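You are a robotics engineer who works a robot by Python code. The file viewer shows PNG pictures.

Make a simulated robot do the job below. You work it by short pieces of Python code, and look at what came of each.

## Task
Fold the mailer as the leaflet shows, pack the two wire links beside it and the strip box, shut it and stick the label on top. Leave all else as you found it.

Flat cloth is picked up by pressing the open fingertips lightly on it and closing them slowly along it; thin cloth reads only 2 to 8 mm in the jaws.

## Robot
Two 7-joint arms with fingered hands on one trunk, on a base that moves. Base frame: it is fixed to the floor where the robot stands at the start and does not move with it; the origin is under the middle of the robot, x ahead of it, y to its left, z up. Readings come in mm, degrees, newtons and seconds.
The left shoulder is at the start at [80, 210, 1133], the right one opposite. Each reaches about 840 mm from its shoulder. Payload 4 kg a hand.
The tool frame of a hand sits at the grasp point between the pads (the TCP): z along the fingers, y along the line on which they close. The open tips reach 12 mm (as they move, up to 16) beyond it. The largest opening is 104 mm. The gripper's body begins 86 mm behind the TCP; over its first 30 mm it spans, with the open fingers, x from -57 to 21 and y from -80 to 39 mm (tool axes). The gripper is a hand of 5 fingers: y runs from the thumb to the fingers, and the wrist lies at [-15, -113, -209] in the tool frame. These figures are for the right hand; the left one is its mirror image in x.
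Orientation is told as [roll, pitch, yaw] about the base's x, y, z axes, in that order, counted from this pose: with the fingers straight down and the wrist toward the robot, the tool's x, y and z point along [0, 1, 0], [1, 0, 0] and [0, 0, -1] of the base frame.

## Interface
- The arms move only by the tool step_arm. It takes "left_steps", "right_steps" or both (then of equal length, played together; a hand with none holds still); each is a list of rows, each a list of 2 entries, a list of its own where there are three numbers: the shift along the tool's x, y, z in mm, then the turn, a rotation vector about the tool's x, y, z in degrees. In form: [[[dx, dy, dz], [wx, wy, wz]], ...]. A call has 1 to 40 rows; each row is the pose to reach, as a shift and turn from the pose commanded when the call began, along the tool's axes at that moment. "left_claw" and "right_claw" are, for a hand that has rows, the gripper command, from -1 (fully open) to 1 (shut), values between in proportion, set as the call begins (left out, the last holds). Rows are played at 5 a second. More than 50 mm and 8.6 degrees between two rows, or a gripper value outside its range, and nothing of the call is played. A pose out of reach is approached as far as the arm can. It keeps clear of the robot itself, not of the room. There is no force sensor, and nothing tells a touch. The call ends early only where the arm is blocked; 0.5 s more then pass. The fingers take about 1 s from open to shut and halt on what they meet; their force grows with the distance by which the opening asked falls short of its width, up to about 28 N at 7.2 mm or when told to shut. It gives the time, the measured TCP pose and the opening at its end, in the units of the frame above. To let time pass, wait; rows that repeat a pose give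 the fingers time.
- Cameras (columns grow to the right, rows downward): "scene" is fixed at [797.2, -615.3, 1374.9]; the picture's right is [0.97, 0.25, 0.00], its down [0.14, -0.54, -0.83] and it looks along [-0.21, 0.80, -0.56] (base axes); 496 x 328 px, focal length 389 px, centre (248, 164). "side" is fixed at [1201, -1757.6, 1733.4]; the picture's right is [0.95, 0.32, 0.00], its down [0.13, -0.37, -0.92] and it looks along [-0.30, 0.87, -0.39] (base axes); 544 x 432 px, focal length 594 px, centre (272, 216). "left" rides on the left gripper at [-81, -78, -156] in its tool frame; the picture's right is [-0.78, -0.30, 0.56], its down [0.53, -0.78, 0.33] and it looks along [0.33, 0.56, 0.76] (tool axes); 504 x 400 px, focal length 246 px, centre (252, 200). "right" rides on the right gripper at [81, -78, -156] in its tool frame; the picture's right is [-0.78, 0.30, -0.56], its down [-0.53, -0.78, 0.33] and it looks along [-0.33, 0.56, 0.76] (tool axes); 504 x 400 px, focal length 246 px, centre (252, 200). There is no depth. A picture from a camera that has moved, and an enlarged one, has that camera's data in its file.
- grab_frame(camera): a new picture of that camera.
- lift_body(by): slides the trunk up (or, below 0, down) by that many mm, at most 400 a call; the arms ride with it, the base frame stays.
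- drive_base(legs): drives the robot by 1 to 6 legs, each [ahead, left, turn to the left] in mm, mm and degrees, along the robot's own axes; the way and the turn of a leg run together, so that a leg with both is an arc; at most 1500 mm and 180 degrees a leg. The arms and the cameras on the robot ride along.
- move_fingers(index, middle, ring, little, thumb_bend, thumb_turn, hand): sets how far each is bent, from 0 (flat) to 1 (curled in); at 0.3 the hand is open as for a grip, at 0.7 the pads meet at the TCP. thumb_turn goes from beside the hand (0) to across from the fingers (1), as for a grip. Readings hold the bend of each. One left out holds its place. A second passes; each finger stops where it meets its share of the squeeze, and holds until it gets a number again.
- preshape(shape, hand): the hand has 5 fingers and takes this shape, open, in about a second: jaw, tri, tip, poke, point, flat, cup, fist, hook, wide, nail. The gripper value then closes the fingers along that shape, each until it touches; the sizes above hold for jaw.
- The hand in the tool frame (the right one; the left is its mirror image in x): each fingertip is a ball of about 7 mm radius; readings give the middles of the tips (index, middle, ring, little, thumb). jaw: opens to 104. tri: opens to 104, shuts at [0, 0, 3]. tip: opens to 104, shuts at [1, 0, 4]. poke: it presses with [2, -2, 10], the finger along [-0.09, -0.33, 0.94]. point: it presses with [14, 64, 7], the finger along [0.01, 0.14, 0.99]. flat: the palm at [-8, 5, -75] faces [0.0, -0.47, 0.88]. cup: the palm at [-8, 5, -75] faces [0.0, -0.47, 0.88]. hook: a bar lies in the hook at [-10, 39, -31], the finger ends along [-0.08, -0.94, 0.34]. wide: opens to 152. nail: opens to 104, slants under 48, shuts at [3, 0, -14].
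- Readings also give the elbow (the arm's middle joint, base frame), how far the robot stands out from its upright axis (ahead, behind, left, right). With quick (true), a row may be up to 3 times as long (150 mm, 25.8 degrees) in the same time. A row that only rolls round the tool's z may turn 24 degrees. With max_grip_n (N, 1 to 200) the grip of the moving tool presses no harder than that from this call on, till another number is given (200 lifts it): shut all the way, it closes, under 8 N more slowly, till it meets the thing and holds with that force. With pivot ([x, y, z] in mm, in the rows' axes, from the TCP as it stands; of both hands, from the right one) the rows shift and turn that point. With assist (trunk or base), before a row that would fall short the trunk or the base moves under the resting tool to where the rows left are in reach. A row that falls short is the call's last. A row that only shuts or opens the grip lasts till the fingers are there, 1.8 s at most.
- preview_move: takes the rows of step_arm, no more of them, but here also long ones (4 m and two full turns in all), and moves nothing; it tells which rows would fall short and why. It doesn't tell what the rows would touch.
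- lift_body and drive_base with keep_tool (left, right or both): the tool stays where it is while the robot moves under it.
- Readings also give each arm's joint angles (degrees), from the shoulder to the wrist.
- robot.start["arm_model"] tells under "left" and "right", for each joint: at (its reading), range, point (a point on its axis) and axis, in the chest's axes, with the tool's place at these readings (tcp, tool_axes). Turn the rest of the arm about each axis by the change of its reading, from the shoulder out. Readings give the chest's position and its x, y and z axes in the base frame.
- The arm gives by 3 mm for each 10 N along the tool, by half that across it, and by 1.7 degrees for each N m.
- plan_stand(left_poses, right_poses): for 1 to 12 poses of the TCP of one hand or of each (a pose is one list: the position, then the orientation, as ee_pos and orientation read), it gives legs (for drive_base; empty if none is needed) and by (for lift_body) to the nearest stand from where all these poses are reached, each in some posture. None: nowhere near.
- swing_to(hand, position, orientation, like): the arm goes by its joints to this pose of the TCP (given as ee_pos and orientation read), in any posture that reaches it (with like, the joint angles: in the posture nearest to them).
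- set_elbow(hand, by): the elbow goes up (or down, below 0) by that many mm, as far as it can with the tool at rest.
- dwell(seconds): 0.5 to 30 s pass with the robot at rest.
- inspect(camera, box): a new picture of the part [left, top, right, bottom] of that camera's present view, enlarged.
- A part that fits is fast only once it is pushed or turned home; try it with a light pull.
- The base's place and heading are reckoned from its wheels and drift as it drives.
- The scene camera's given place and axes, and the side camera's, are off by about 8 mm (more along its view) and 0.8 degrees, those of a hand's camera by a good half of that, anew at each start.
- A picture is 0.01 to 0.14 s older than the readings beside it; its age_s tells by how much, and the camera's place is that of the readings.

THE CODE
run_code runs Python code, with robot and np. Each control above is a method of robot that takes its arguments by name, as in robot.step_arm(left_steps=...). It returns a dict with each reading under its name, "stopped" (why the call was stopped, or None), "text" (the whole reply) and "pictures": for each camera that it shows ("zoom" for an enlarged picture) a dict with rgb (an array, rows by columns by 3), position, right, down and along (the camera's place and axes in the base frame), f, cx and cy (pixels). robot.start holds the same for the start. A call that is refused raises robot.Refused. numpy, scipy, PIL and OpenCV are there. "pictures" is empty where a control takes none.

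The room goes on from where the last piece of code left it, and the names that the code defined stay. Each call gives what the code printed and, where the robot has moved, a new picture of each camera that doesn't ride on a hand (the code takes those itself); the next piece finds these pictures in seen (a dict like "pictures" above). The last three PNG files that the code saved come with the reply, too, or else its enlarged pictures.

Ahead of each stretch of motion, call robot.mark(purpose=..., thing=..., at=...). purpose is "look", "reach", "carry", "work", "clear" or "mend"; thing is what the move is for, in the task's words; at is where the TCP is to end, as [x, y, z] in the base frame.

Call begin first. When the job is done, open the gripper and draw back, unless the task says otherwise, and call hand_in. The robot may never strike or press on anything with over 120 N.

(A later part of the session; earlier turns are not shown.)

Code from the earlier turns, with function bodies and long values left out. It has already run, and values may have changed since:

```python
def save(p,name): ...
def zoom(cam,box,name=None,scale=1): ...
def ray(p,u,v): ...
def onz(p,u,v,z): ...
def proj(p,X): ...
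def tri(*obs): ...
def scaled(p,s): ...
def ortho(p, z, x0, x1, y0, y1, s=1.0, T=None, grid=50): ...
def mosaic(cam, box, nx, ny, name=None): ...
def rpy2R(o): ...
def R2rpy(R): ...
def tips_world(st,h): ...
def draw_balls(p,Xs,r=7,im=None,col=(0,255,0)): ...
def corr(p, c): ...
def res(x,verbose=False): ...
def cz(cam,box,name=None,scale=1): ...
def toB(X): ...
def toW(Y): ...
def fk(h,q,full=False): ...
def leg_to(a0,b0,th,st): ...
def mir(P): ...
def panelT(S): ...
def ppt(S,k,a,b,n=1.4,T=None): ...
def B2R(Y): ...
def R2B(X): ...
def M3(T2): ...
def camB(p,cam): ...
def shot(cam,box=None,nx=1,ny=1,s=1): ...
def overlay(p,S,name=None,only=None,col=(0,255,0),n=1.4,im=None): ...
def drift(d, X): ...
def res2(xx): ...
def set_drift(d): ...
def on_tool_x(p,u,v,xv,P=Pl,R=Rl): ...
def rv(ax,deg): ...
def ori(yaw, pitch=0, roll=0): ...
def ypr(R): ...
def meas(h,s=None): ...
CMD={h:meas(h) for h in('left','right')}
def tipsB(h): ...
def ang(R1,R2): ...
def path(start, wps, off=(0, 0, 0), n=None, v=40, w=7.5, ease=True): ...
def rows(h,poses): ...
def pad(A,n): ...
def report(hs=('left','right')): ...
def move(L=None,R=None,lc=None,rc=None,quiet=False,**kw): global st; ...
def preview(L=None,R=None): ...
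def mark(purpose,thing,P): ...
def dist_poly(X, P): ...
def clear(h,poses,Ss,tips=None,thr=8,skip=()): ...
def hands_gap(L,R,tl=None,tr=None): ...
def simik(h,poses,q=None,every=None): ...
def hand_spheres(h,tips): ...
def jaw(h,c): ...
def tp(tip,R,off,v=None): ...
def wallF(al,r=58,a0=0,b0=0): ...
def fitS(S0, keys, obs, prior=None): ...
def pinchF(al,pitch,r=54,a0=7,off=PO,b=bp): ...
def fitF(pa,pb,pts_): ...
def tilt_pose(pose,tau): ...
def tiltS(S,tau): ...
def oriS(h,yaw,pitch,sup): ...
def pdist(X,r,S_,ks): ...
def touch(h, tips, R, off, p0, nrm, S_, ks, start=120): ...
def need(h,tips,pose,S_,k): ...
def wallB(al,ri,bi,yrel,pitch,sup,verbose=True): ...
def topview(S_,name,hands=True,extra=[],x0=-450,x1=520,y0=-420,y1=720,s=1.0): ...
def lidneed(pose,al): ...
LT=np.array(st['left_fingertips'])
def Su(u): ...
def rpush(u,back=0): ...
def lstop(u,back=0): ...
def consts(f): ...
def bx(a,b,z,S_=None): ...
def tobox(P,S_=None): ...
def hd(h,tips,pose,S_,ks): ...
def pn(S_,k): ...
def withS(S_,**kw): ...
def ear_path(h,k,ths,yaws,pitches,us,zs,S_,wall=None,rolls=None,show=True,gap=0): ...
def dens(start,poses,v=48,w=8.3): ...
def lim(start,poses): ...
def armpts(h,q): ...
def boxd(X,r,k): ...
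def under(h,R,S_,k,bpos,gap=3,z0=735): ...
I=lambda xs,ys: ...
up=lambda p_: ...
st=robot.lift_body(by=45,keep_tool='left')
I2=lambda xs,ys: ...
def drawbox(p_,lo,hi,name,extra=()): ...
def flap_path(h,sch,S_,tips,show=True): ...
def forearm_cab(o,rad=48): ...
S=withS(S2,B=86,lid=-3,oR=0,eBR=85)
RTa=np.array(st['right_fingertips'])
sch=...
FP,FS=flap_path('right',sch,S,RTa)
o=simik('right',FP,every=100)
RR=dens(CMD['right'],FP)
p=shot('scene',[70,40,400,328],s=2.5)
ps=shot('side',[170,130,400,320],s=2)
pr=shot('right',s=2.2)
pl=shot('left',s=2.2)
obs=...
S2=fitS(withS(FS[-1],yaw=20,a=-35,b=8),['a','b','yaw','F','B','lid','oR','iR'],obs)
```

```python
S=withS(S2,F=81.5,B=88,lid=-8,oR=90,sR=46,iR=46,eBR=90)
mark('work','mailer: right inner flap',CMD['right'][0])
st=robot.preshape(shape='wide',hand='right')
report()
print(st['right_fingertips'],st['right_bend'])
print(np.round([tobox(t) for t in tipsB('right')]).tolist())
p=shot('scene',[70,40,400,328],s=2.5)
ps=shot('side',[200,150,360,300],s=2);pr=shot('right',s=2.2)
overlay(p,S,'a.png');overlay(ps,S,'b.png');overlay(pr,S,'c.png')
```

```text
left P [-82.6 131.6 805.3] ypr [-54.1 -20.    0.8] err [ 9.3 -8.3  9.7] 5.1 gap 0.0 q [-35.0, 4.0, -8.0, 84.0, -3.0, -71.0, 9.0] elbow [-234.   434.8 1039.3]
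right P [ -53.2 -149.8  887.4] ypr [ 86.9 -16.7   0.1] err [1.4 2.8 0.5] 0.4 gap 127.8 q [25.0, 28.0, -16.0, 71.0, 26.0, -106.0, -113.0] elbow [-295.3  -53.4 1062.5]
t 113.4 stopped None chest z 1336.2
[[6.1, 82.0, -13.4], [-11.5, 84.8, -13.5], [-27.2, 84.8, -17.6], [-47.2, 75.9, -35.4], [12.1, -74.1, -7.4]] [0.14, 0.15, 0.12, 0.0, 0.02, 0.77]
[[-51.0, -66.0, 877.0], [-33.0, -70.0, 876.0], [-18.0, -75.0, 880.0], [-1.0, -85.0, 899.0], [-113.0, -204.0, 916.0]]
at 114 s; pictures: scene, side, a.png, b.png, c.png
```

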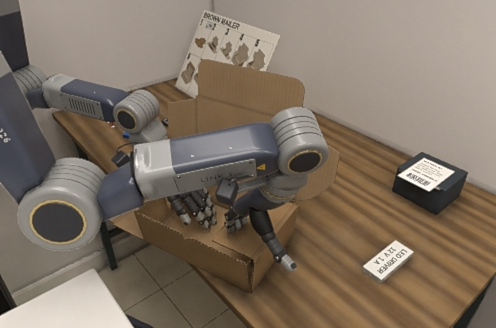

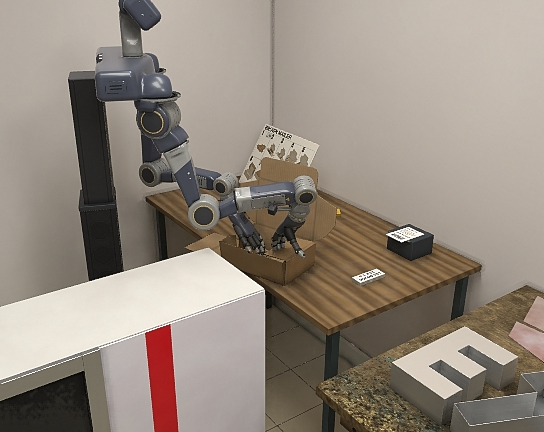

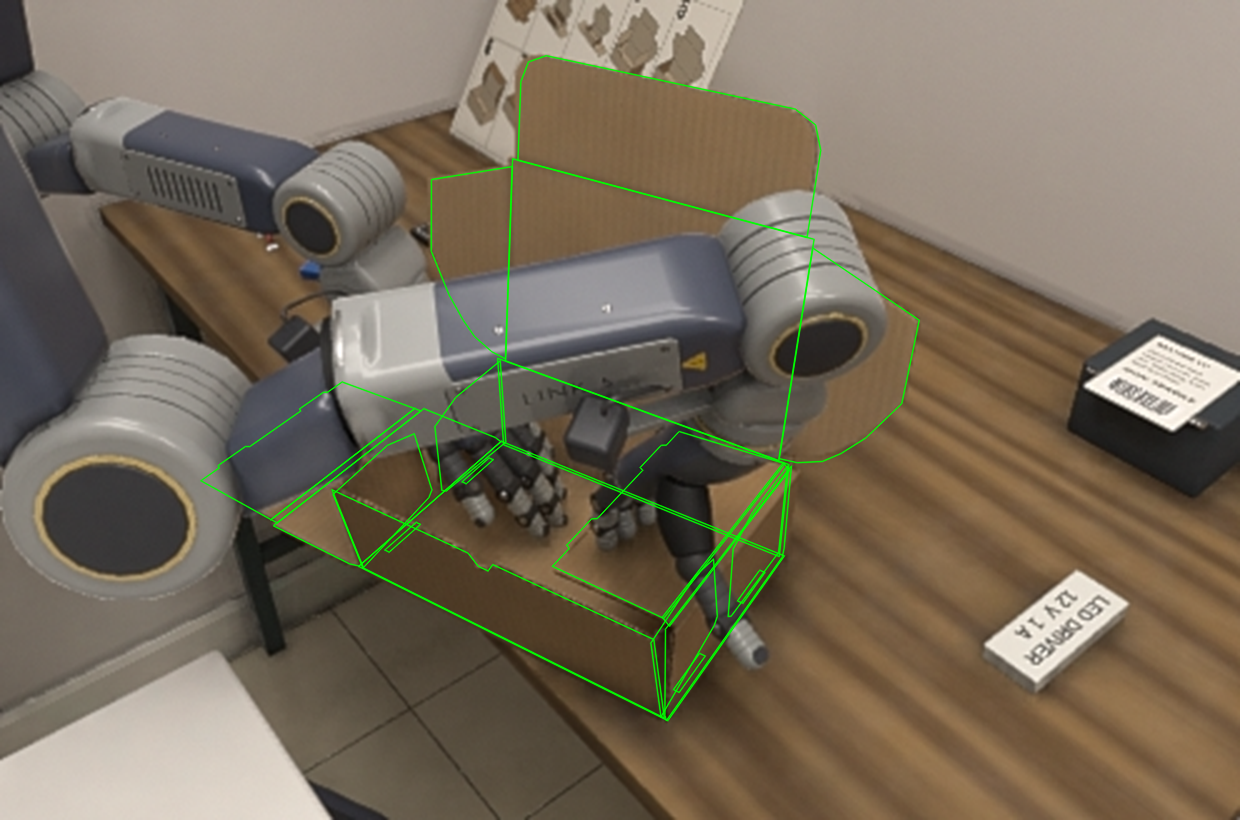

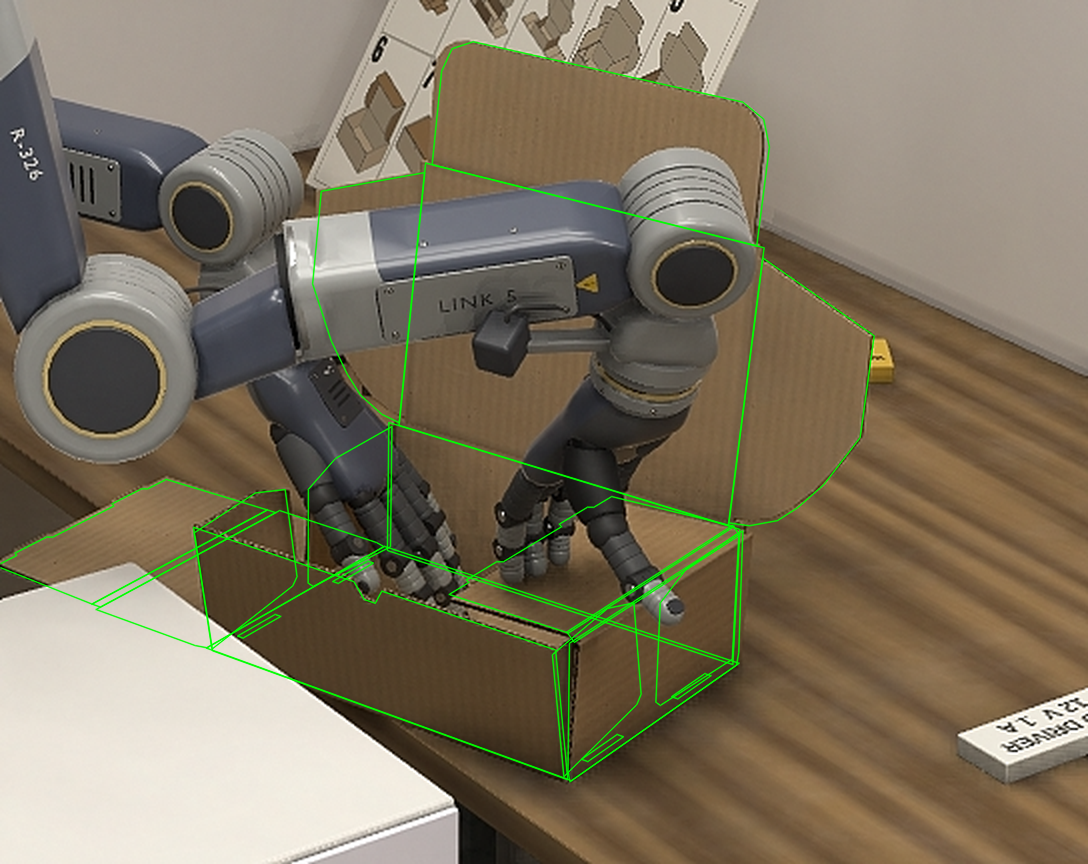

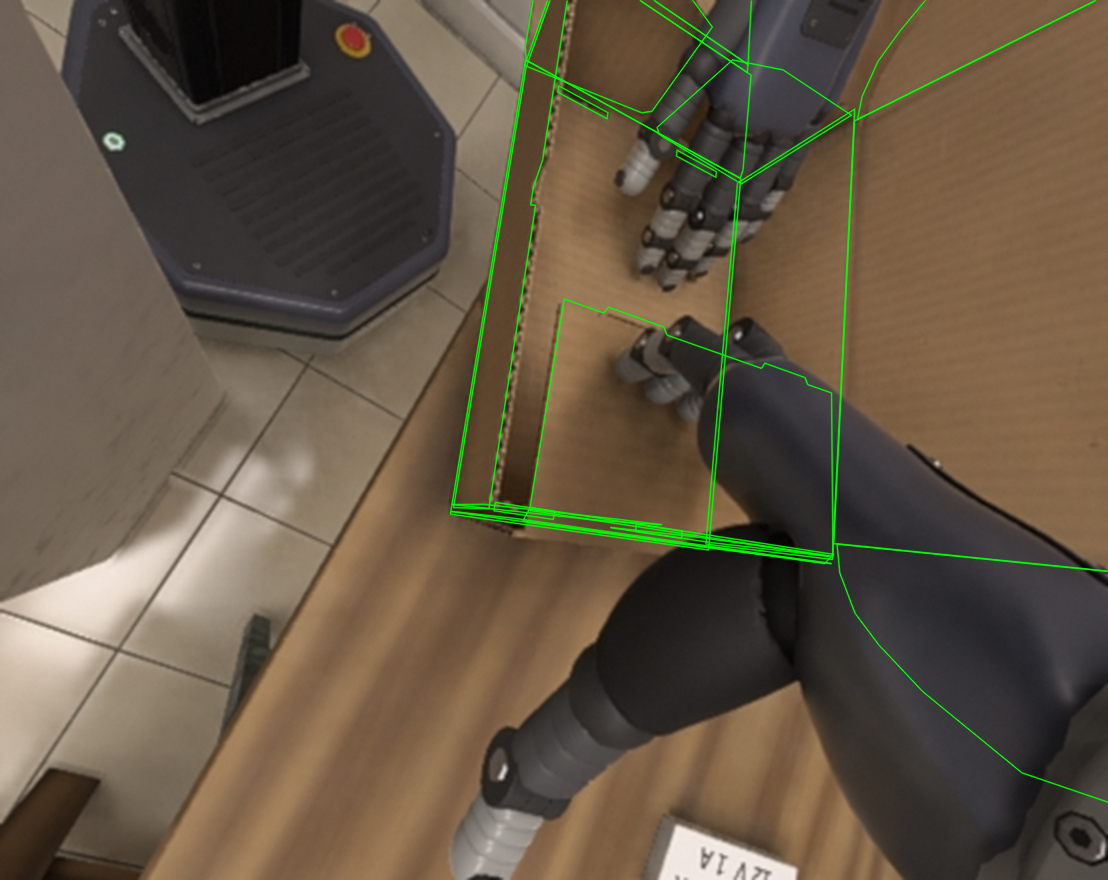

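```python
RW=np.array(st['right_fingertips'])
print(np.round(tobox(CMD['right'][0]),1))
sch=[(88,104,156,-30,74,-14,0),(89,115,158,-26,80,-11,0),(90,126,160,-22,85,-8,0),(90,137,162,-18,90,-6,0)]
FP,FS=flap_path('right',sch,S,RW)
nm_,Cw,rw=hand_spheres('right',RW)
for (P,R),s_ in zip(FP,FS):
    X=P+Cw@R.T; idx=[i for i,n_ in enumerate(nm_) if not n_.endswith('tip') and i%11<8 or i>=44]
    d=[pdist(X[i:i+1],rw[i:i+1],s_,['oR','sR','iR']) for i in idx]; j=int(np.argmin(d))
    print(np.round(tobox(P),1),round(d[j],1),nm_[idx[j]],np.round(tobox(P+R@RW[4])))
o=simik('right',FP,every=3)
print(np.round(jaw('right',-1),1),np.round(jaw('right',0),1),np.round(jaw('right',0.8),1))
```

```text
[ -78.1 -146.7  886.9]
(88, 104, 156) middle_tip 10 c [-30. -69. 869.] tip [-30. -69. 869.] tab 81.9 cab 179.1 cam {}
(89, 115, 158) middle_tip 10 c [-26. -68. 855.] tip [-26. -68. 855.] tab 67.7 cab 185.8 cam {}
(90, 126, 160) index_tip 10 c [-40. -70. 841.] tip [-22. -69. 841.] tab 53.9 cab 196.6 cam {}
(90, 137, 162) index_tip 10 c [-36. -76. 829.] tip [-18. -73. 829.] tab 42.2 cab 213.4 cam {}
[ -64.6 -148.3  876.3] 22.6 index [ -96. -212.  901.]
[ -52.2 -150.3  857.6] 19.3 index [ -77. -218.  879.]
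[ -40.9 -153.5  839.3] 14.6 index [ -59. -225.  857.]
[ -29.5 -159.1  824.7] 10.0 index [ -42. -232.  840.]
right 0 q [24.0, 31.0, -16.0, 63.0, 28.0, -105.0, -119.0] elb [-283.9  -62.7 1070.4] wr [ -23.4 -208.5 1106.7] e 0.0
right 3 q [17.0, 48.0, -18.0, 25.0, 34.0, -95.0, -140.0] elb [-217.4  -92.  1120.2] wr [  38.9 -229.8 1044.6] e 0.001
[[  6.  59.   3.]
 [-11.  59.   4.]
 [-28.  60.   0.]
 [-43.  57. -19.]
 [  0. -60.   2.]] [[  6.   33.    7.5]
 [-11.   33.    8. ]
 [-27.5  34.    4. ]
 [-42.5  33.5 -11.5]
 [  0.  -34.    6.5]] [[  6.   12.2   5.3]
 [-11.   12.2   5.4]
 [-27.1  13.2   1.4]
 [-42.1  14.7 -11.3]
 [  0.  -13.2   4.3]]
at 114 s; pictures: none, as the robot has not moved
```

```python
sch=[(88,104,156,-30,73,-15,0),(89,115,158,-26,78,-13,0),(90,126,160,-22,82,-11,0),(90,137,162,-19,86,-9,0)]
FP,FS=flap_path('right',sch,S,RW,show=False)
move([CMD['left']],dens(CMD['right'],FP))
print(st['right_fingertips'],st['right_bend'])
print(np.round([tobox(t) for t in tipsB('right')]).tolist())
pl=shot('left',s=2.2)
ps=shot('side',[200,150,360,300],s=2);pr=shot('right',s=2.2)
overlay(pl,FS[-1],'a.png');overlay(ps,FS[-1],'b.png');overlay(pr,FS[-1],'c.png')
```

```text
left P [-82.6 131.7 805.1] ypr [-54.1 -20.    0.8] err [ 9.3 -8.1  9.5] 5.1 gap 0.0 q [-35.0, 4.0, -8.0, 84.0, -3.0, -71.0, 9.0] elbow [-234.   434.8 1039.3]
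right P [ -11.2 -148.5  828.8] ypr [105.2  -8.9   0.1] err [0.1 2.2 0.3] 0.4 gap 152.1 q [19.0, 42.0, -18.0, 37.0, 32.0, -97.0, -135.0] elbow [-238.3  -82.6 1099.6]
t 115.0 stopped None chest z 1336.2
[[5.7, 83.3, -14.7], [-10.9, 82.8, -12.9], [-27.0, 84.6, -16.9], [-44.5, 74.7, -35.5], [-0.4, -82.1, -14.7]] [0.14, 0.16, 0.13, 0.02, 0.0, 1.0]
[[-36.0, -72.0, 830.0], [-19.0, -74.0, 829.0], [-3.0, -73.0, 832.0], [14.0, -81.0, 852.0], [-40.0, -236.0, 856.0]]
at 115 s; pictures: scene, side, a.png, b.png, c.png
```

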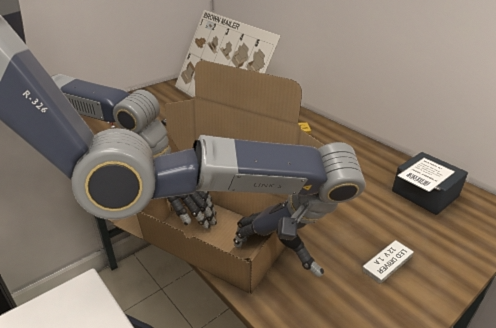

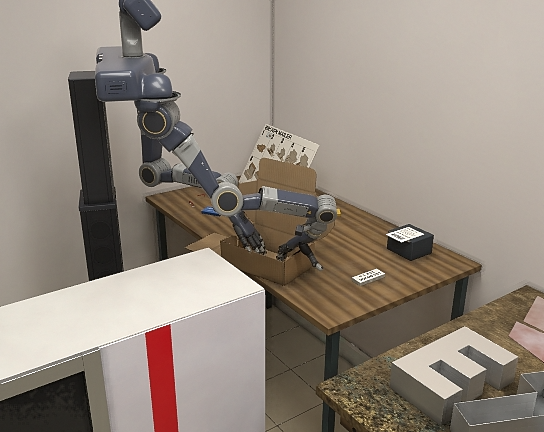

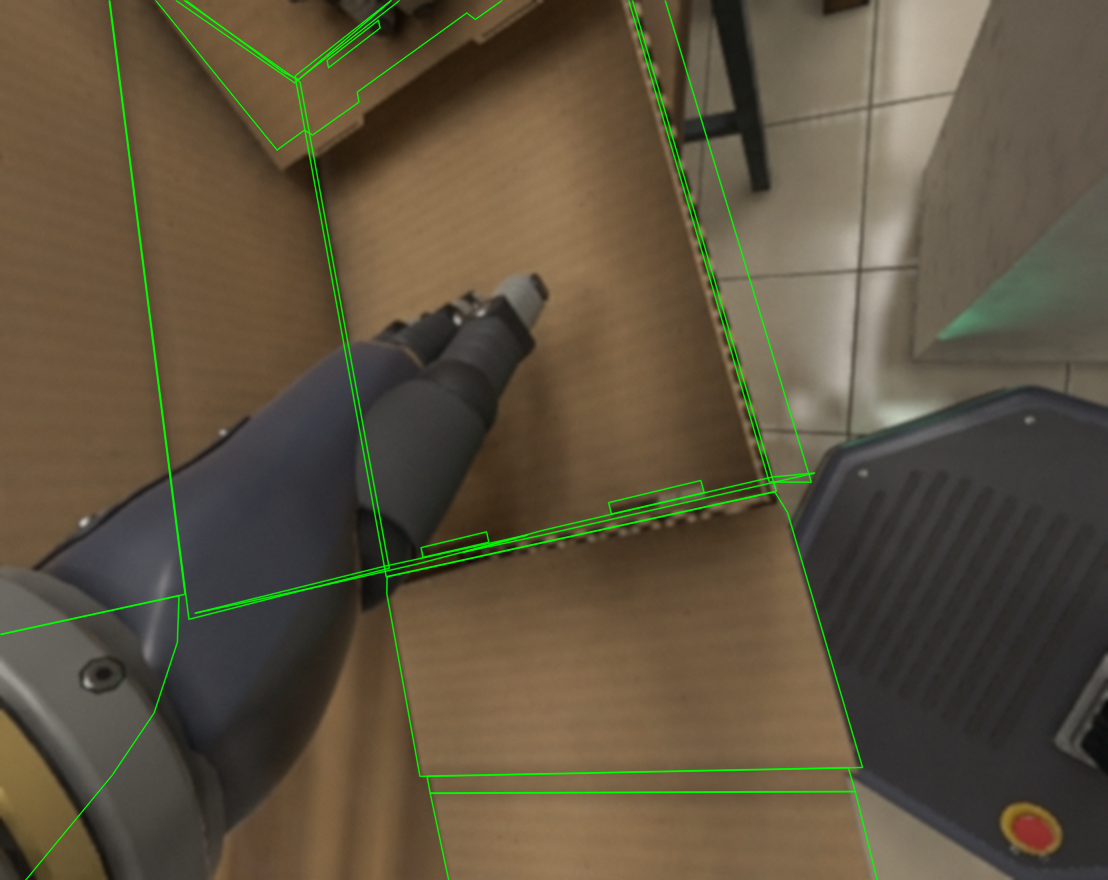

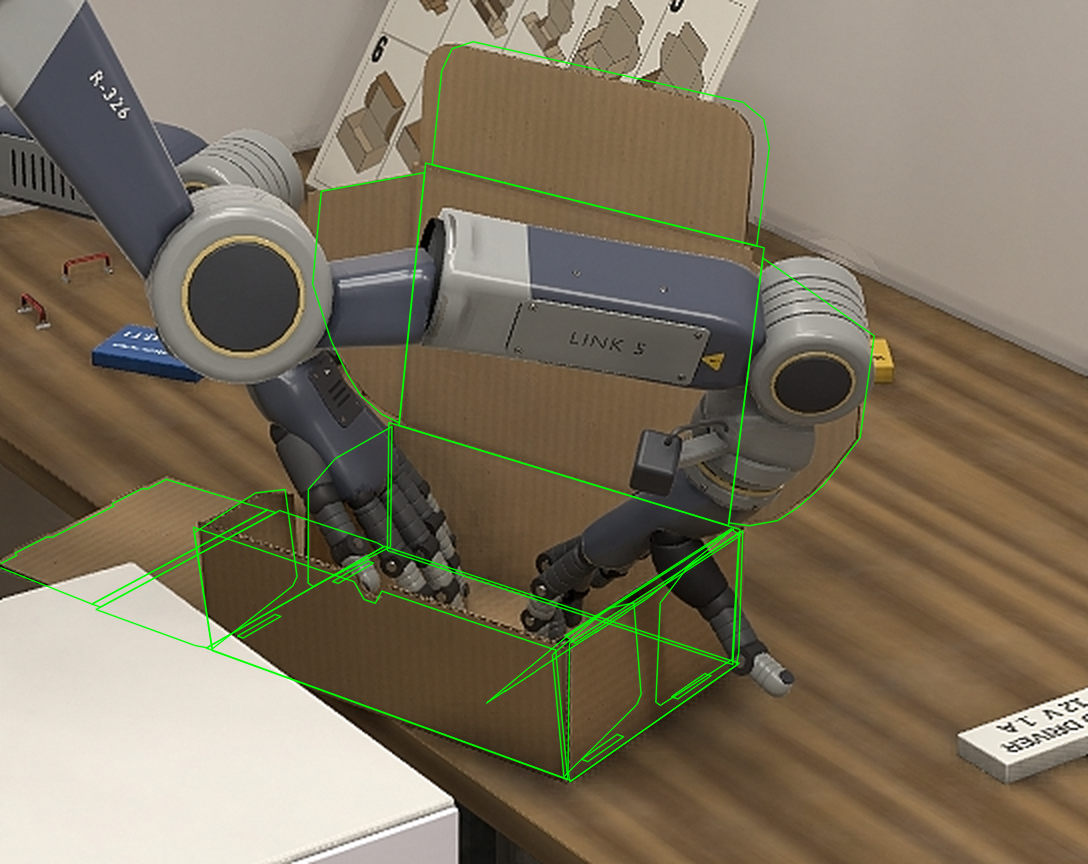

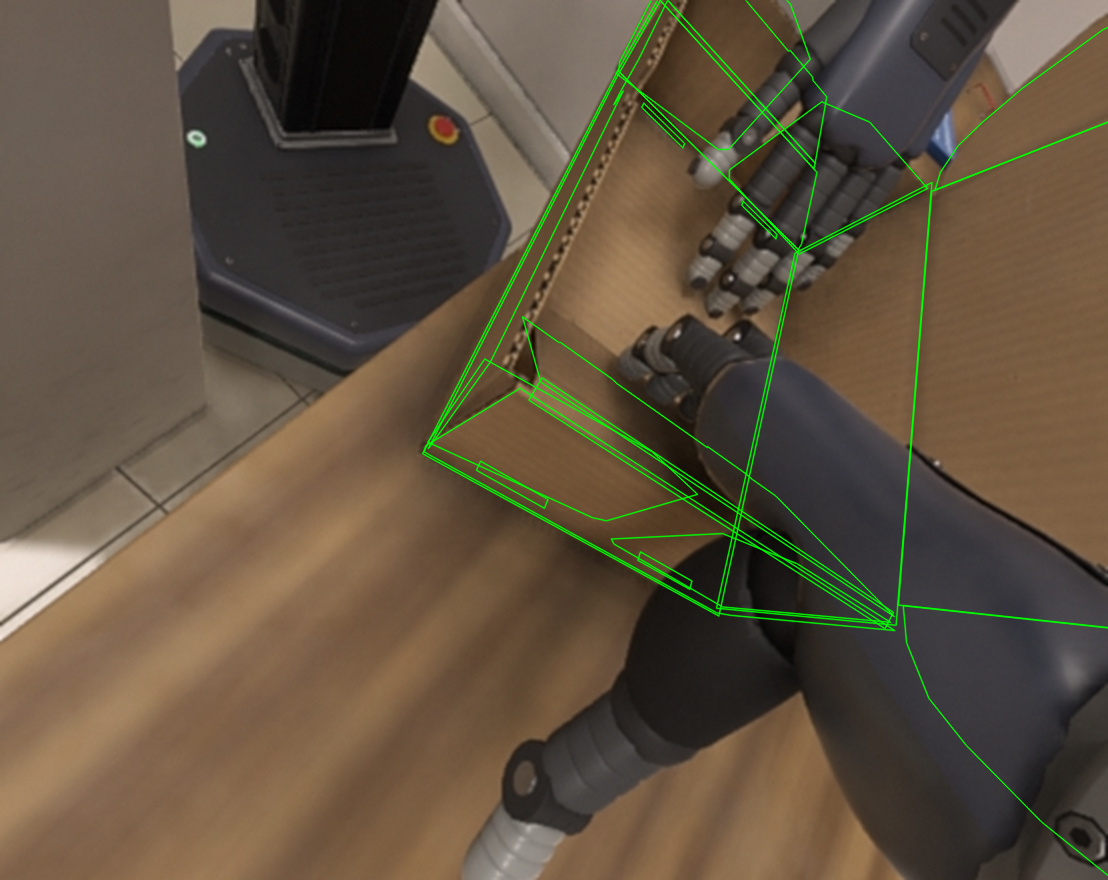

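```python
S=withS(S,F=87,B=89,lid=-6)
print(np.round(tobox(CMD['right'][0]),1))
Pp=(bx(-22,-130,818),ori(88+S['yaw'],-6,0))
RR=path(CMD['right'],[Pp],n=5,ease=False)+[Pp]*3
move([CMD['left']],RR,rc=1)
print(st['right_fingertips'],st['right_bend'])
print(np.round([tobox(t) for t in tipsB('right')],1).tolist())
S1=withS(S,oR=90,sR=90,iR=90)
pl=shot('left',s=2.2)
ps=shot('side',[200,150,360,300],s=2);pr=shot('right',s=2.2)
overlay(pl,S1,'a.png');overlay(ps,S1,'b.png');overlay(pr,S1,'c.png')
```

```text
[ -36.5 -159.   828.5]
left P [-82.7 131.9 805.2] ypr [-54.  -20.2   0.7] err [ 9.2 -8.   9.6] 4.9 gap 0.0 q [-35.0, 4.0, -8.0, 84.0, -3.0, -71.0, 9.0] elbow [-234.   434.8 1039.3]
right P [  -5.6 -117.8  818.4] ypr [107.1  -6.2   0.3] err [1.4 0.8 0.4] 0.4 gap 146.2 q [16.0, 42.0, -18.0, 34.0, 34.0, -96.0, -135.0] elbow [-230.3  -77.2 1102.5]
t 117.1 stopped None chest z 1336.2
[[6.2, 79.0, -11.8], [-10.8, 81.5, -11.8], [-27.4, 80.0, -13.4], [-43.4, 73.5, -31.7], [0.1, -69.7, -5.4]] [0.17, 0.17, 0.15, 0.07, 0.07, 1.0]
[[-24.1, -49.8, 821.6], [-7.0, -47.8, 821.3], [9.5, -49.6, 822.9], [25.5, -54.6, 841.8], [-22.5, -198.4, 831.3]]
at 117 s; pictures: scene, side, a.png, b.png, c.png
```

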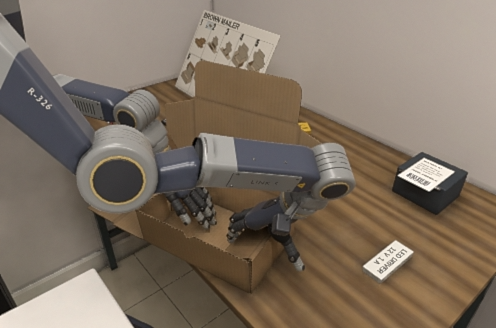

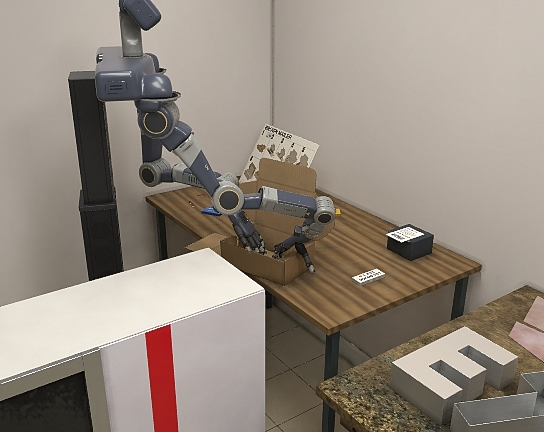

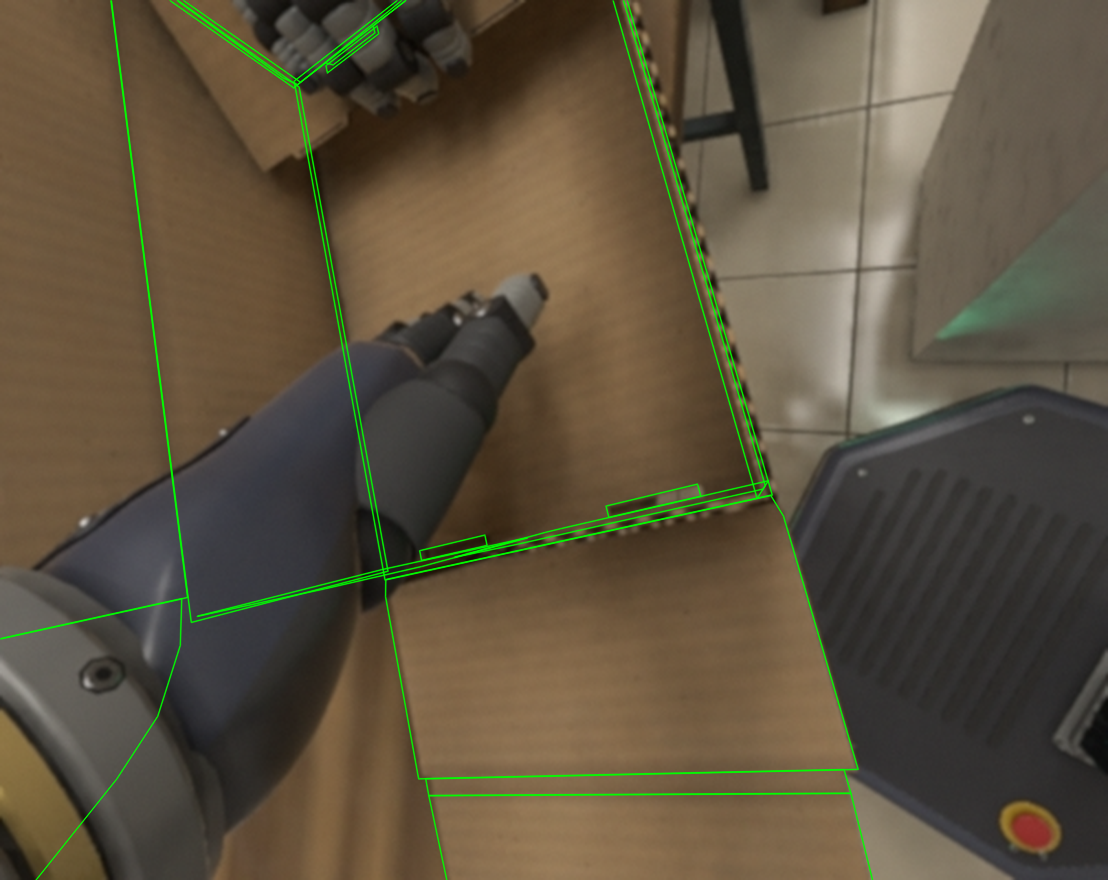

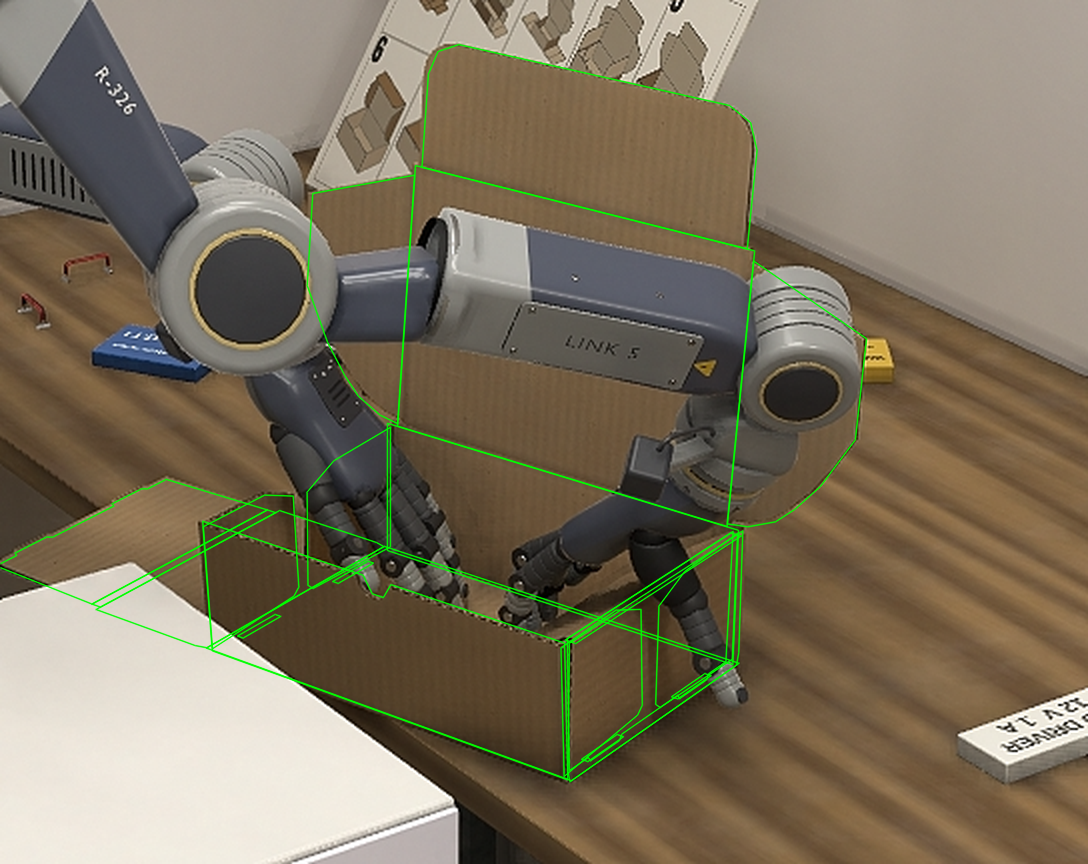

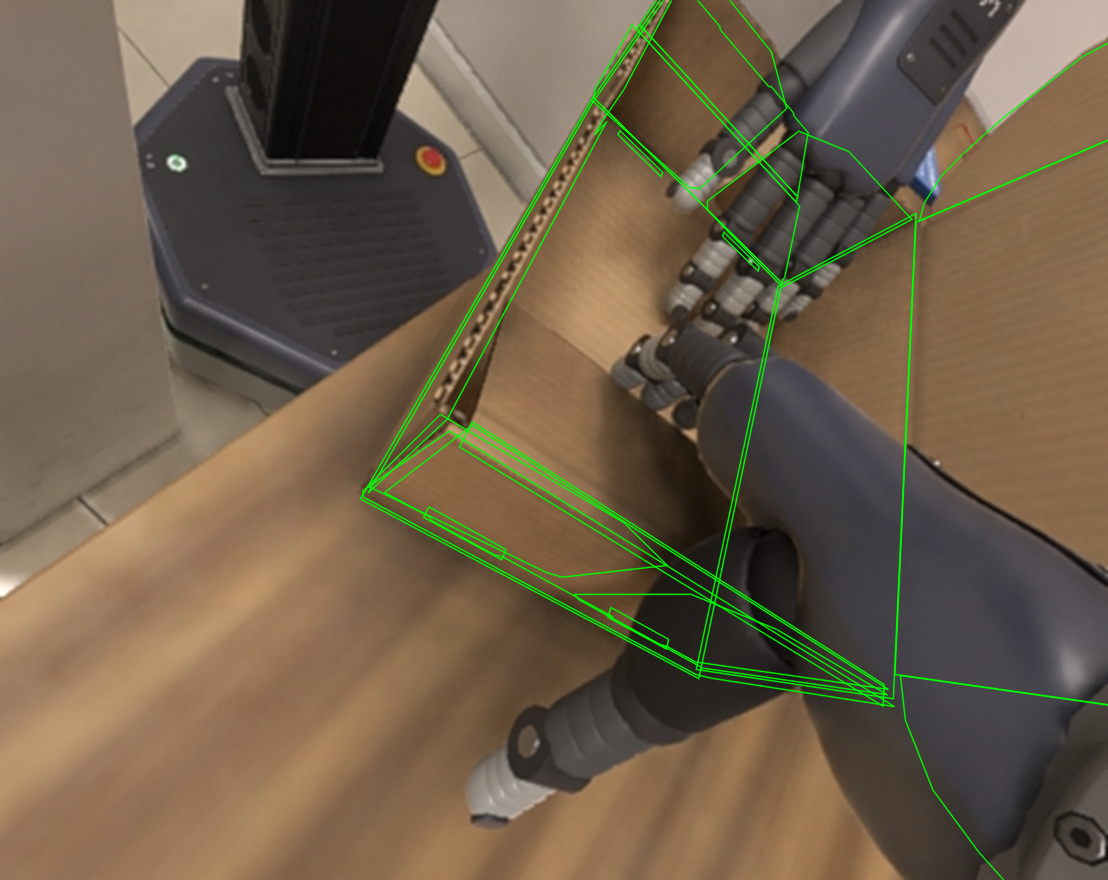

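```python
Pp=(bx(-22,-149,828),ori(88+S['yaw'],-8,0))
mark('mend','mailer: right inner flap',Pp[0])
move([CMD['left']],path(CMD['right'],[Pp],n=2,ease=False))
print(st['right_fingertips'],st['right_bend'])
print(np.round([tobox(t) for t in tipsB('right')],1).tolist())
mark('work','mailer: right inner flap',Pp[0])
st=robot.move_fingers(index=0.6,middle=0.6,ring=0.6,little=0.55,thumb_bend=0.82,hand='right')
report()
print(st['right_fingertips'],st['right_bend'])
print(np.round([tobox(t) for t in tipsB('right')],1).tolist())
pl=shot('left',s=2.2)
ps=shot('side',[200,150,360,300],s=2);pr=shot('right',s=2.2)
overlay(pl,S1,'a.png');overlay(ps,S1,'b.png');overlay(pr,S1,'c.png')
```

```text
left P [-82.6 131.6 805.4] ypr [-54.1 -20.1   0.7] err [ 9.3 -8.3  9.8] 5.0 gap 0.0 q [-35.0, 4.0, -8.0, 84.0, -3.0, -71.0, 9.0] elbow [-234.   434.8 1039.3]
right P [  -0.5 -135.7  830.6] ypr [107.   -7.7   0.1] err [0.3 0.9 2.6] 0.3 gap 138.4 q [17.0, 44.0, -18.0, 33.0, 33.0, -97.0, -135.0] elbow [-226.9  -83.5 1107. ]
t 118.2 stopped None chest z 1336.2
[[5.4, 77.2, -9.6], [-11.2, 78.5, -10.0], [-26.1, 77.5, -12.6], [-42.5, 68.9, -28.6], [0.3, -69.0, -3.9]] [0.19, 0.19, 0.17, 0.12, 0.01, 1.0]
[[-24.3, -70.4, 829.8], [-7.7, -69.6, 830.0], [7.2, -70.7, 832.7], [23.4, -77.6, 849.6], [-23.9, -216.1, 843.7]]
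left P [-82.7 131.8 805.3] ypr [-54.1 -20.1   0.7] err [ 9.2 -8.1  9.7] 5.0 gap 0.0 q [-35.0, 4.0, -8.0, 84.0, -3.0, -71.0, 9.0] elbow [-234.   434.8 1039.3]
right P [  -1.3 -136.5  829. ] ypr [107.1  -7.7   0.2] err [-0.4  0.1  1. ] 0.4 gap 26.3 q [17.0, 44.0, -18.0, 33.0, 33.0, -97.0, -135.0] elbow [-229.1  -82.3 1106.3]
t 119.5 stopped None chest z 1336.2
[[8.6, 44.5, 3.9], [-11.3, 44.4, 4.8], [-28.7, 43.4, 2.2], [-45.7, 43.5, -11.9], [-5.7, 6.4, -2.6]] [0.42, 0.41, 0.41, 0.43, 0.82, 1.0]
[[-29.7, -105.0, 819.2], [-9.8, -105.8, 818.3], [7.6, -107.0, 820.9], [24.7, -105.5, 834.8], [-16.5, -142.3, 830.7]]
at 119 s; pictures: scene, side, a.png, b.png, c.png
```

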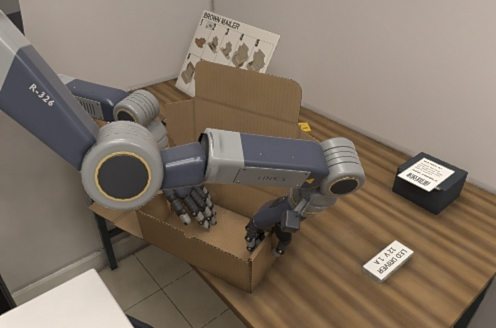

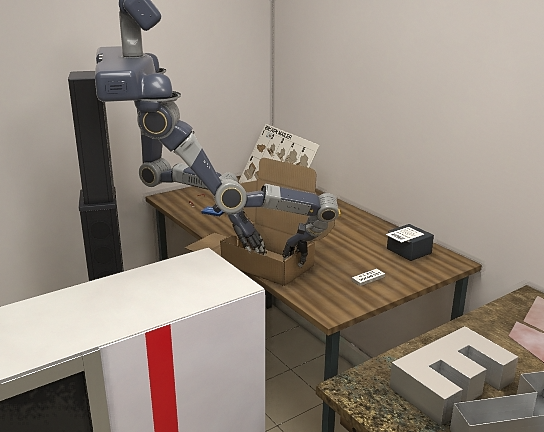

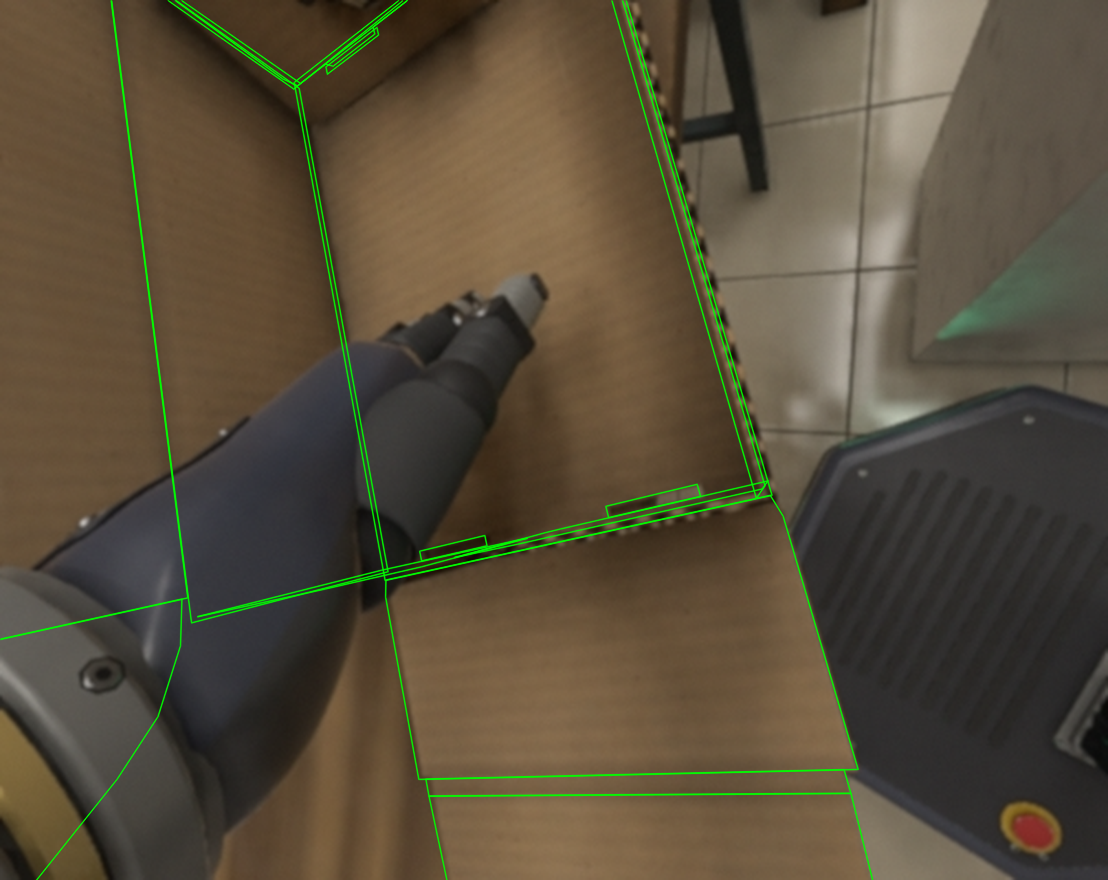

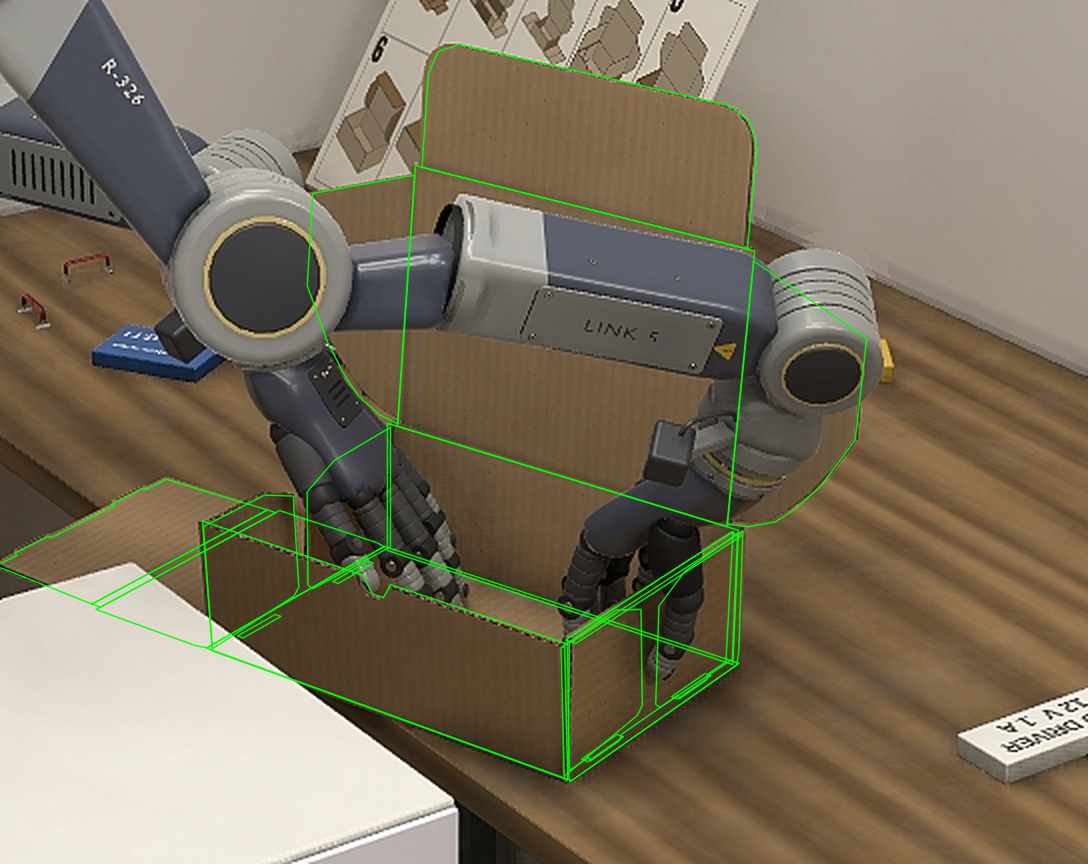

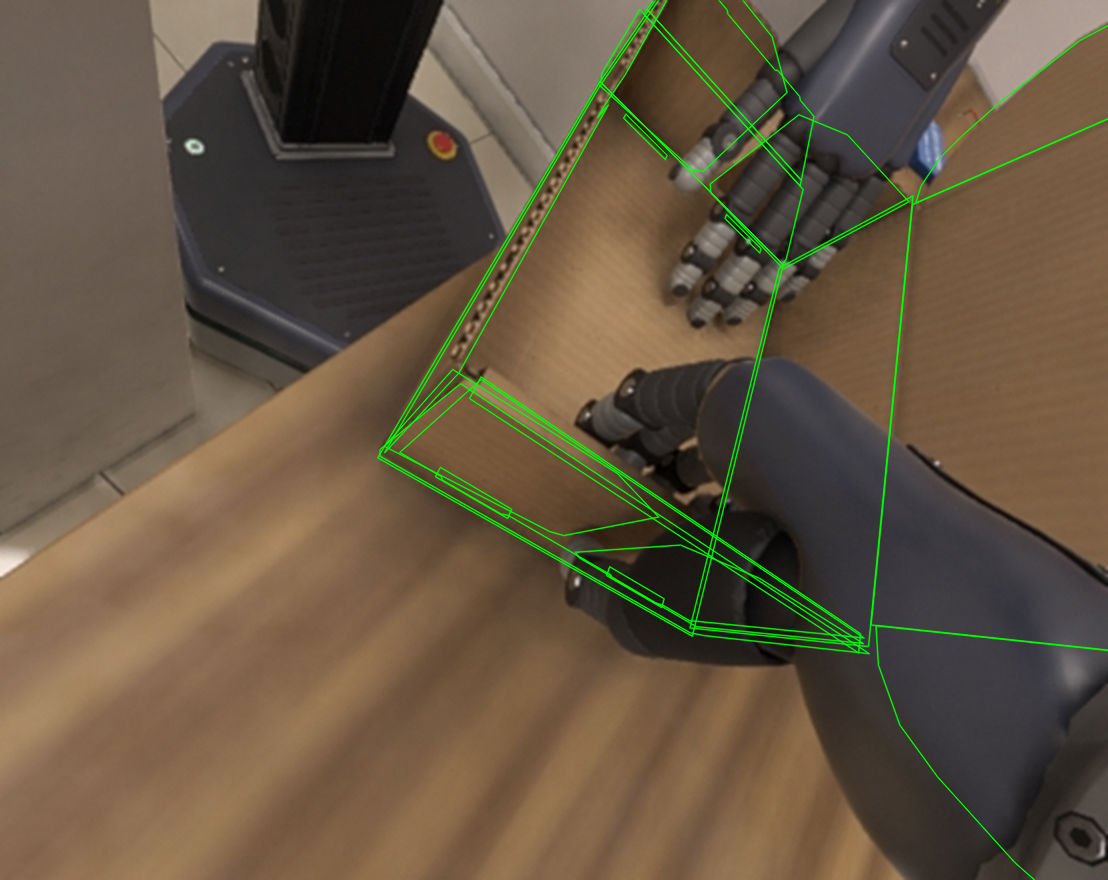

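```python
st=robot.dwell(seconds=1.0)
report()
print(st['right_fingertips'],st['right_bend'])
print(np.round([tobox(t) for t in tipsB('right')],1).tolist())
pl=shot('left',[100,0,260,80],s=2.2)
overlay(pl,S1,'a.png',only=['base'])
```

```text
left P [-84.9 130.9 805.1] ypr [-54.7 -20.1   0.5] err [ 7.  -8.9  9.5] 4.9 gap 0.0 q [-35.0, 4.0, -8.0, 83.0, -2.0, -71.0, 8.0] elbow [-231.9  435.6 1036.6]
right P [  -1.4 -136.1  829. ] ypr [107.9  -7.4   0.4] err [-0.5  0.5  1. ] 1.2 gap 15.4 q [16.0, 44.0, -18.0, 32.0, 33.0, -97.0, -136.0] elbow [-227.4  -82.8 1108.8]
t 120.5 stopped None chest z 1336.2
[[3.9, 33.7, 4.2], [-10.0, 34.1, 4.3], [-27.9, 33.9, 1.9], [-43.0, 35.2, -11.8], [0.9, 5.4, -0.5]] [0.49, 0.48, 0.49, 0.51, 0.8, 1.0]
[[-25.7, -115.4, 820.5], [-11.8, -115.3, 820.3], [6.1, -115.5, 822.6], [21.3, -112.7, 835.9], [-23.1, -142.9, 828.8]]
at 121 s; pictures: scene, side, a.png
```

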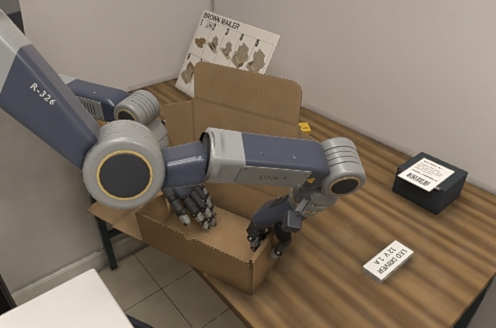

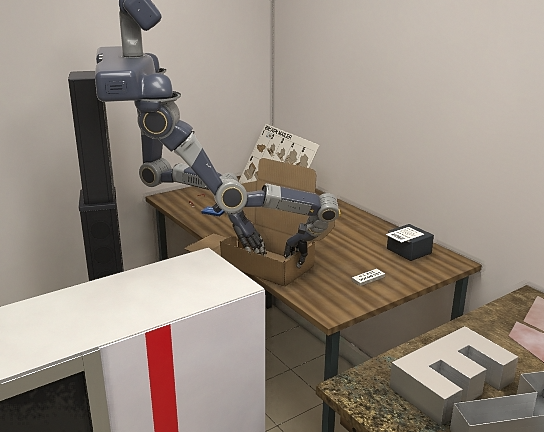

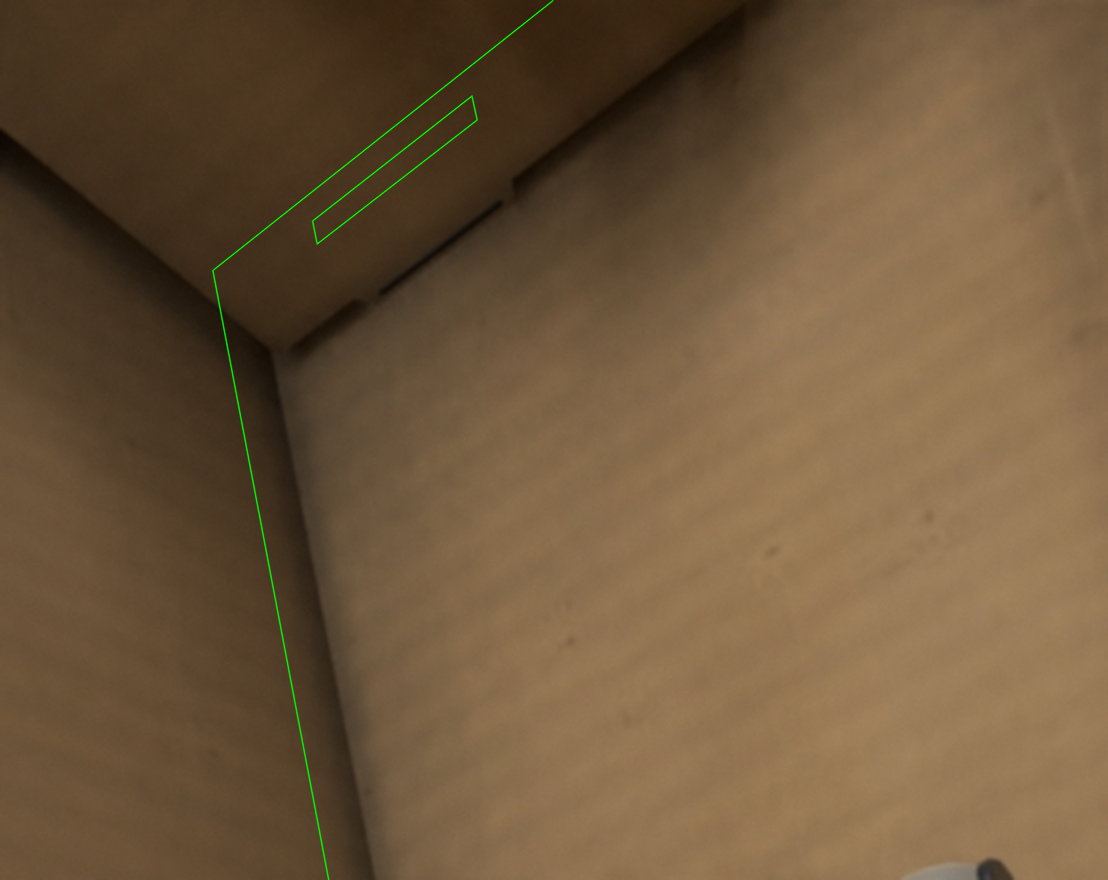

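```python
pl=shot('left',s=2.2)
ps=shot('side',[215,215,330,300],s=2);pr=shot('right',s=2.2)
overlay(pl,S1,'a.png');overlay(ps,S1,'b.png');overlay(pr,S1,'c.png')
report();print(np.round([tobox(t) for t in tipsB('right')],1).tolist())
```

```text
left P [-84.9 130.9 805.1] ypr [-54.7 -20.1   0.5] err [ 7.  -8.9  9.5] 4.9 gap 0.0 q [-35.0, 4.0, -8.0, 83.0, -2.0, -71.0, 8.0] elbow [-231.9  435.6 1036.6]
right P [  -1.4 -136.1  829. ] ypr [107.9  -7.4   0.4] err [-0.5  0.5  1. ] 1.2 gap 15.4 q [16.0, 44.0, -18.0, 32.0, 33.0, -97.0, -136.0] elbow [-227.4  -82.8 1108.8]
t 120.5 stopped None chest z 1336.2
[[-25.7, -115.4, 820.5], [-11.8, -115.3, 820.3], [6.1, -115.5, 822.6], [21.3, -112.7, 835.9], [-23.1, -142.9, 828.8]]
at 123 s; pictures: a.png, b.png, c.png
```

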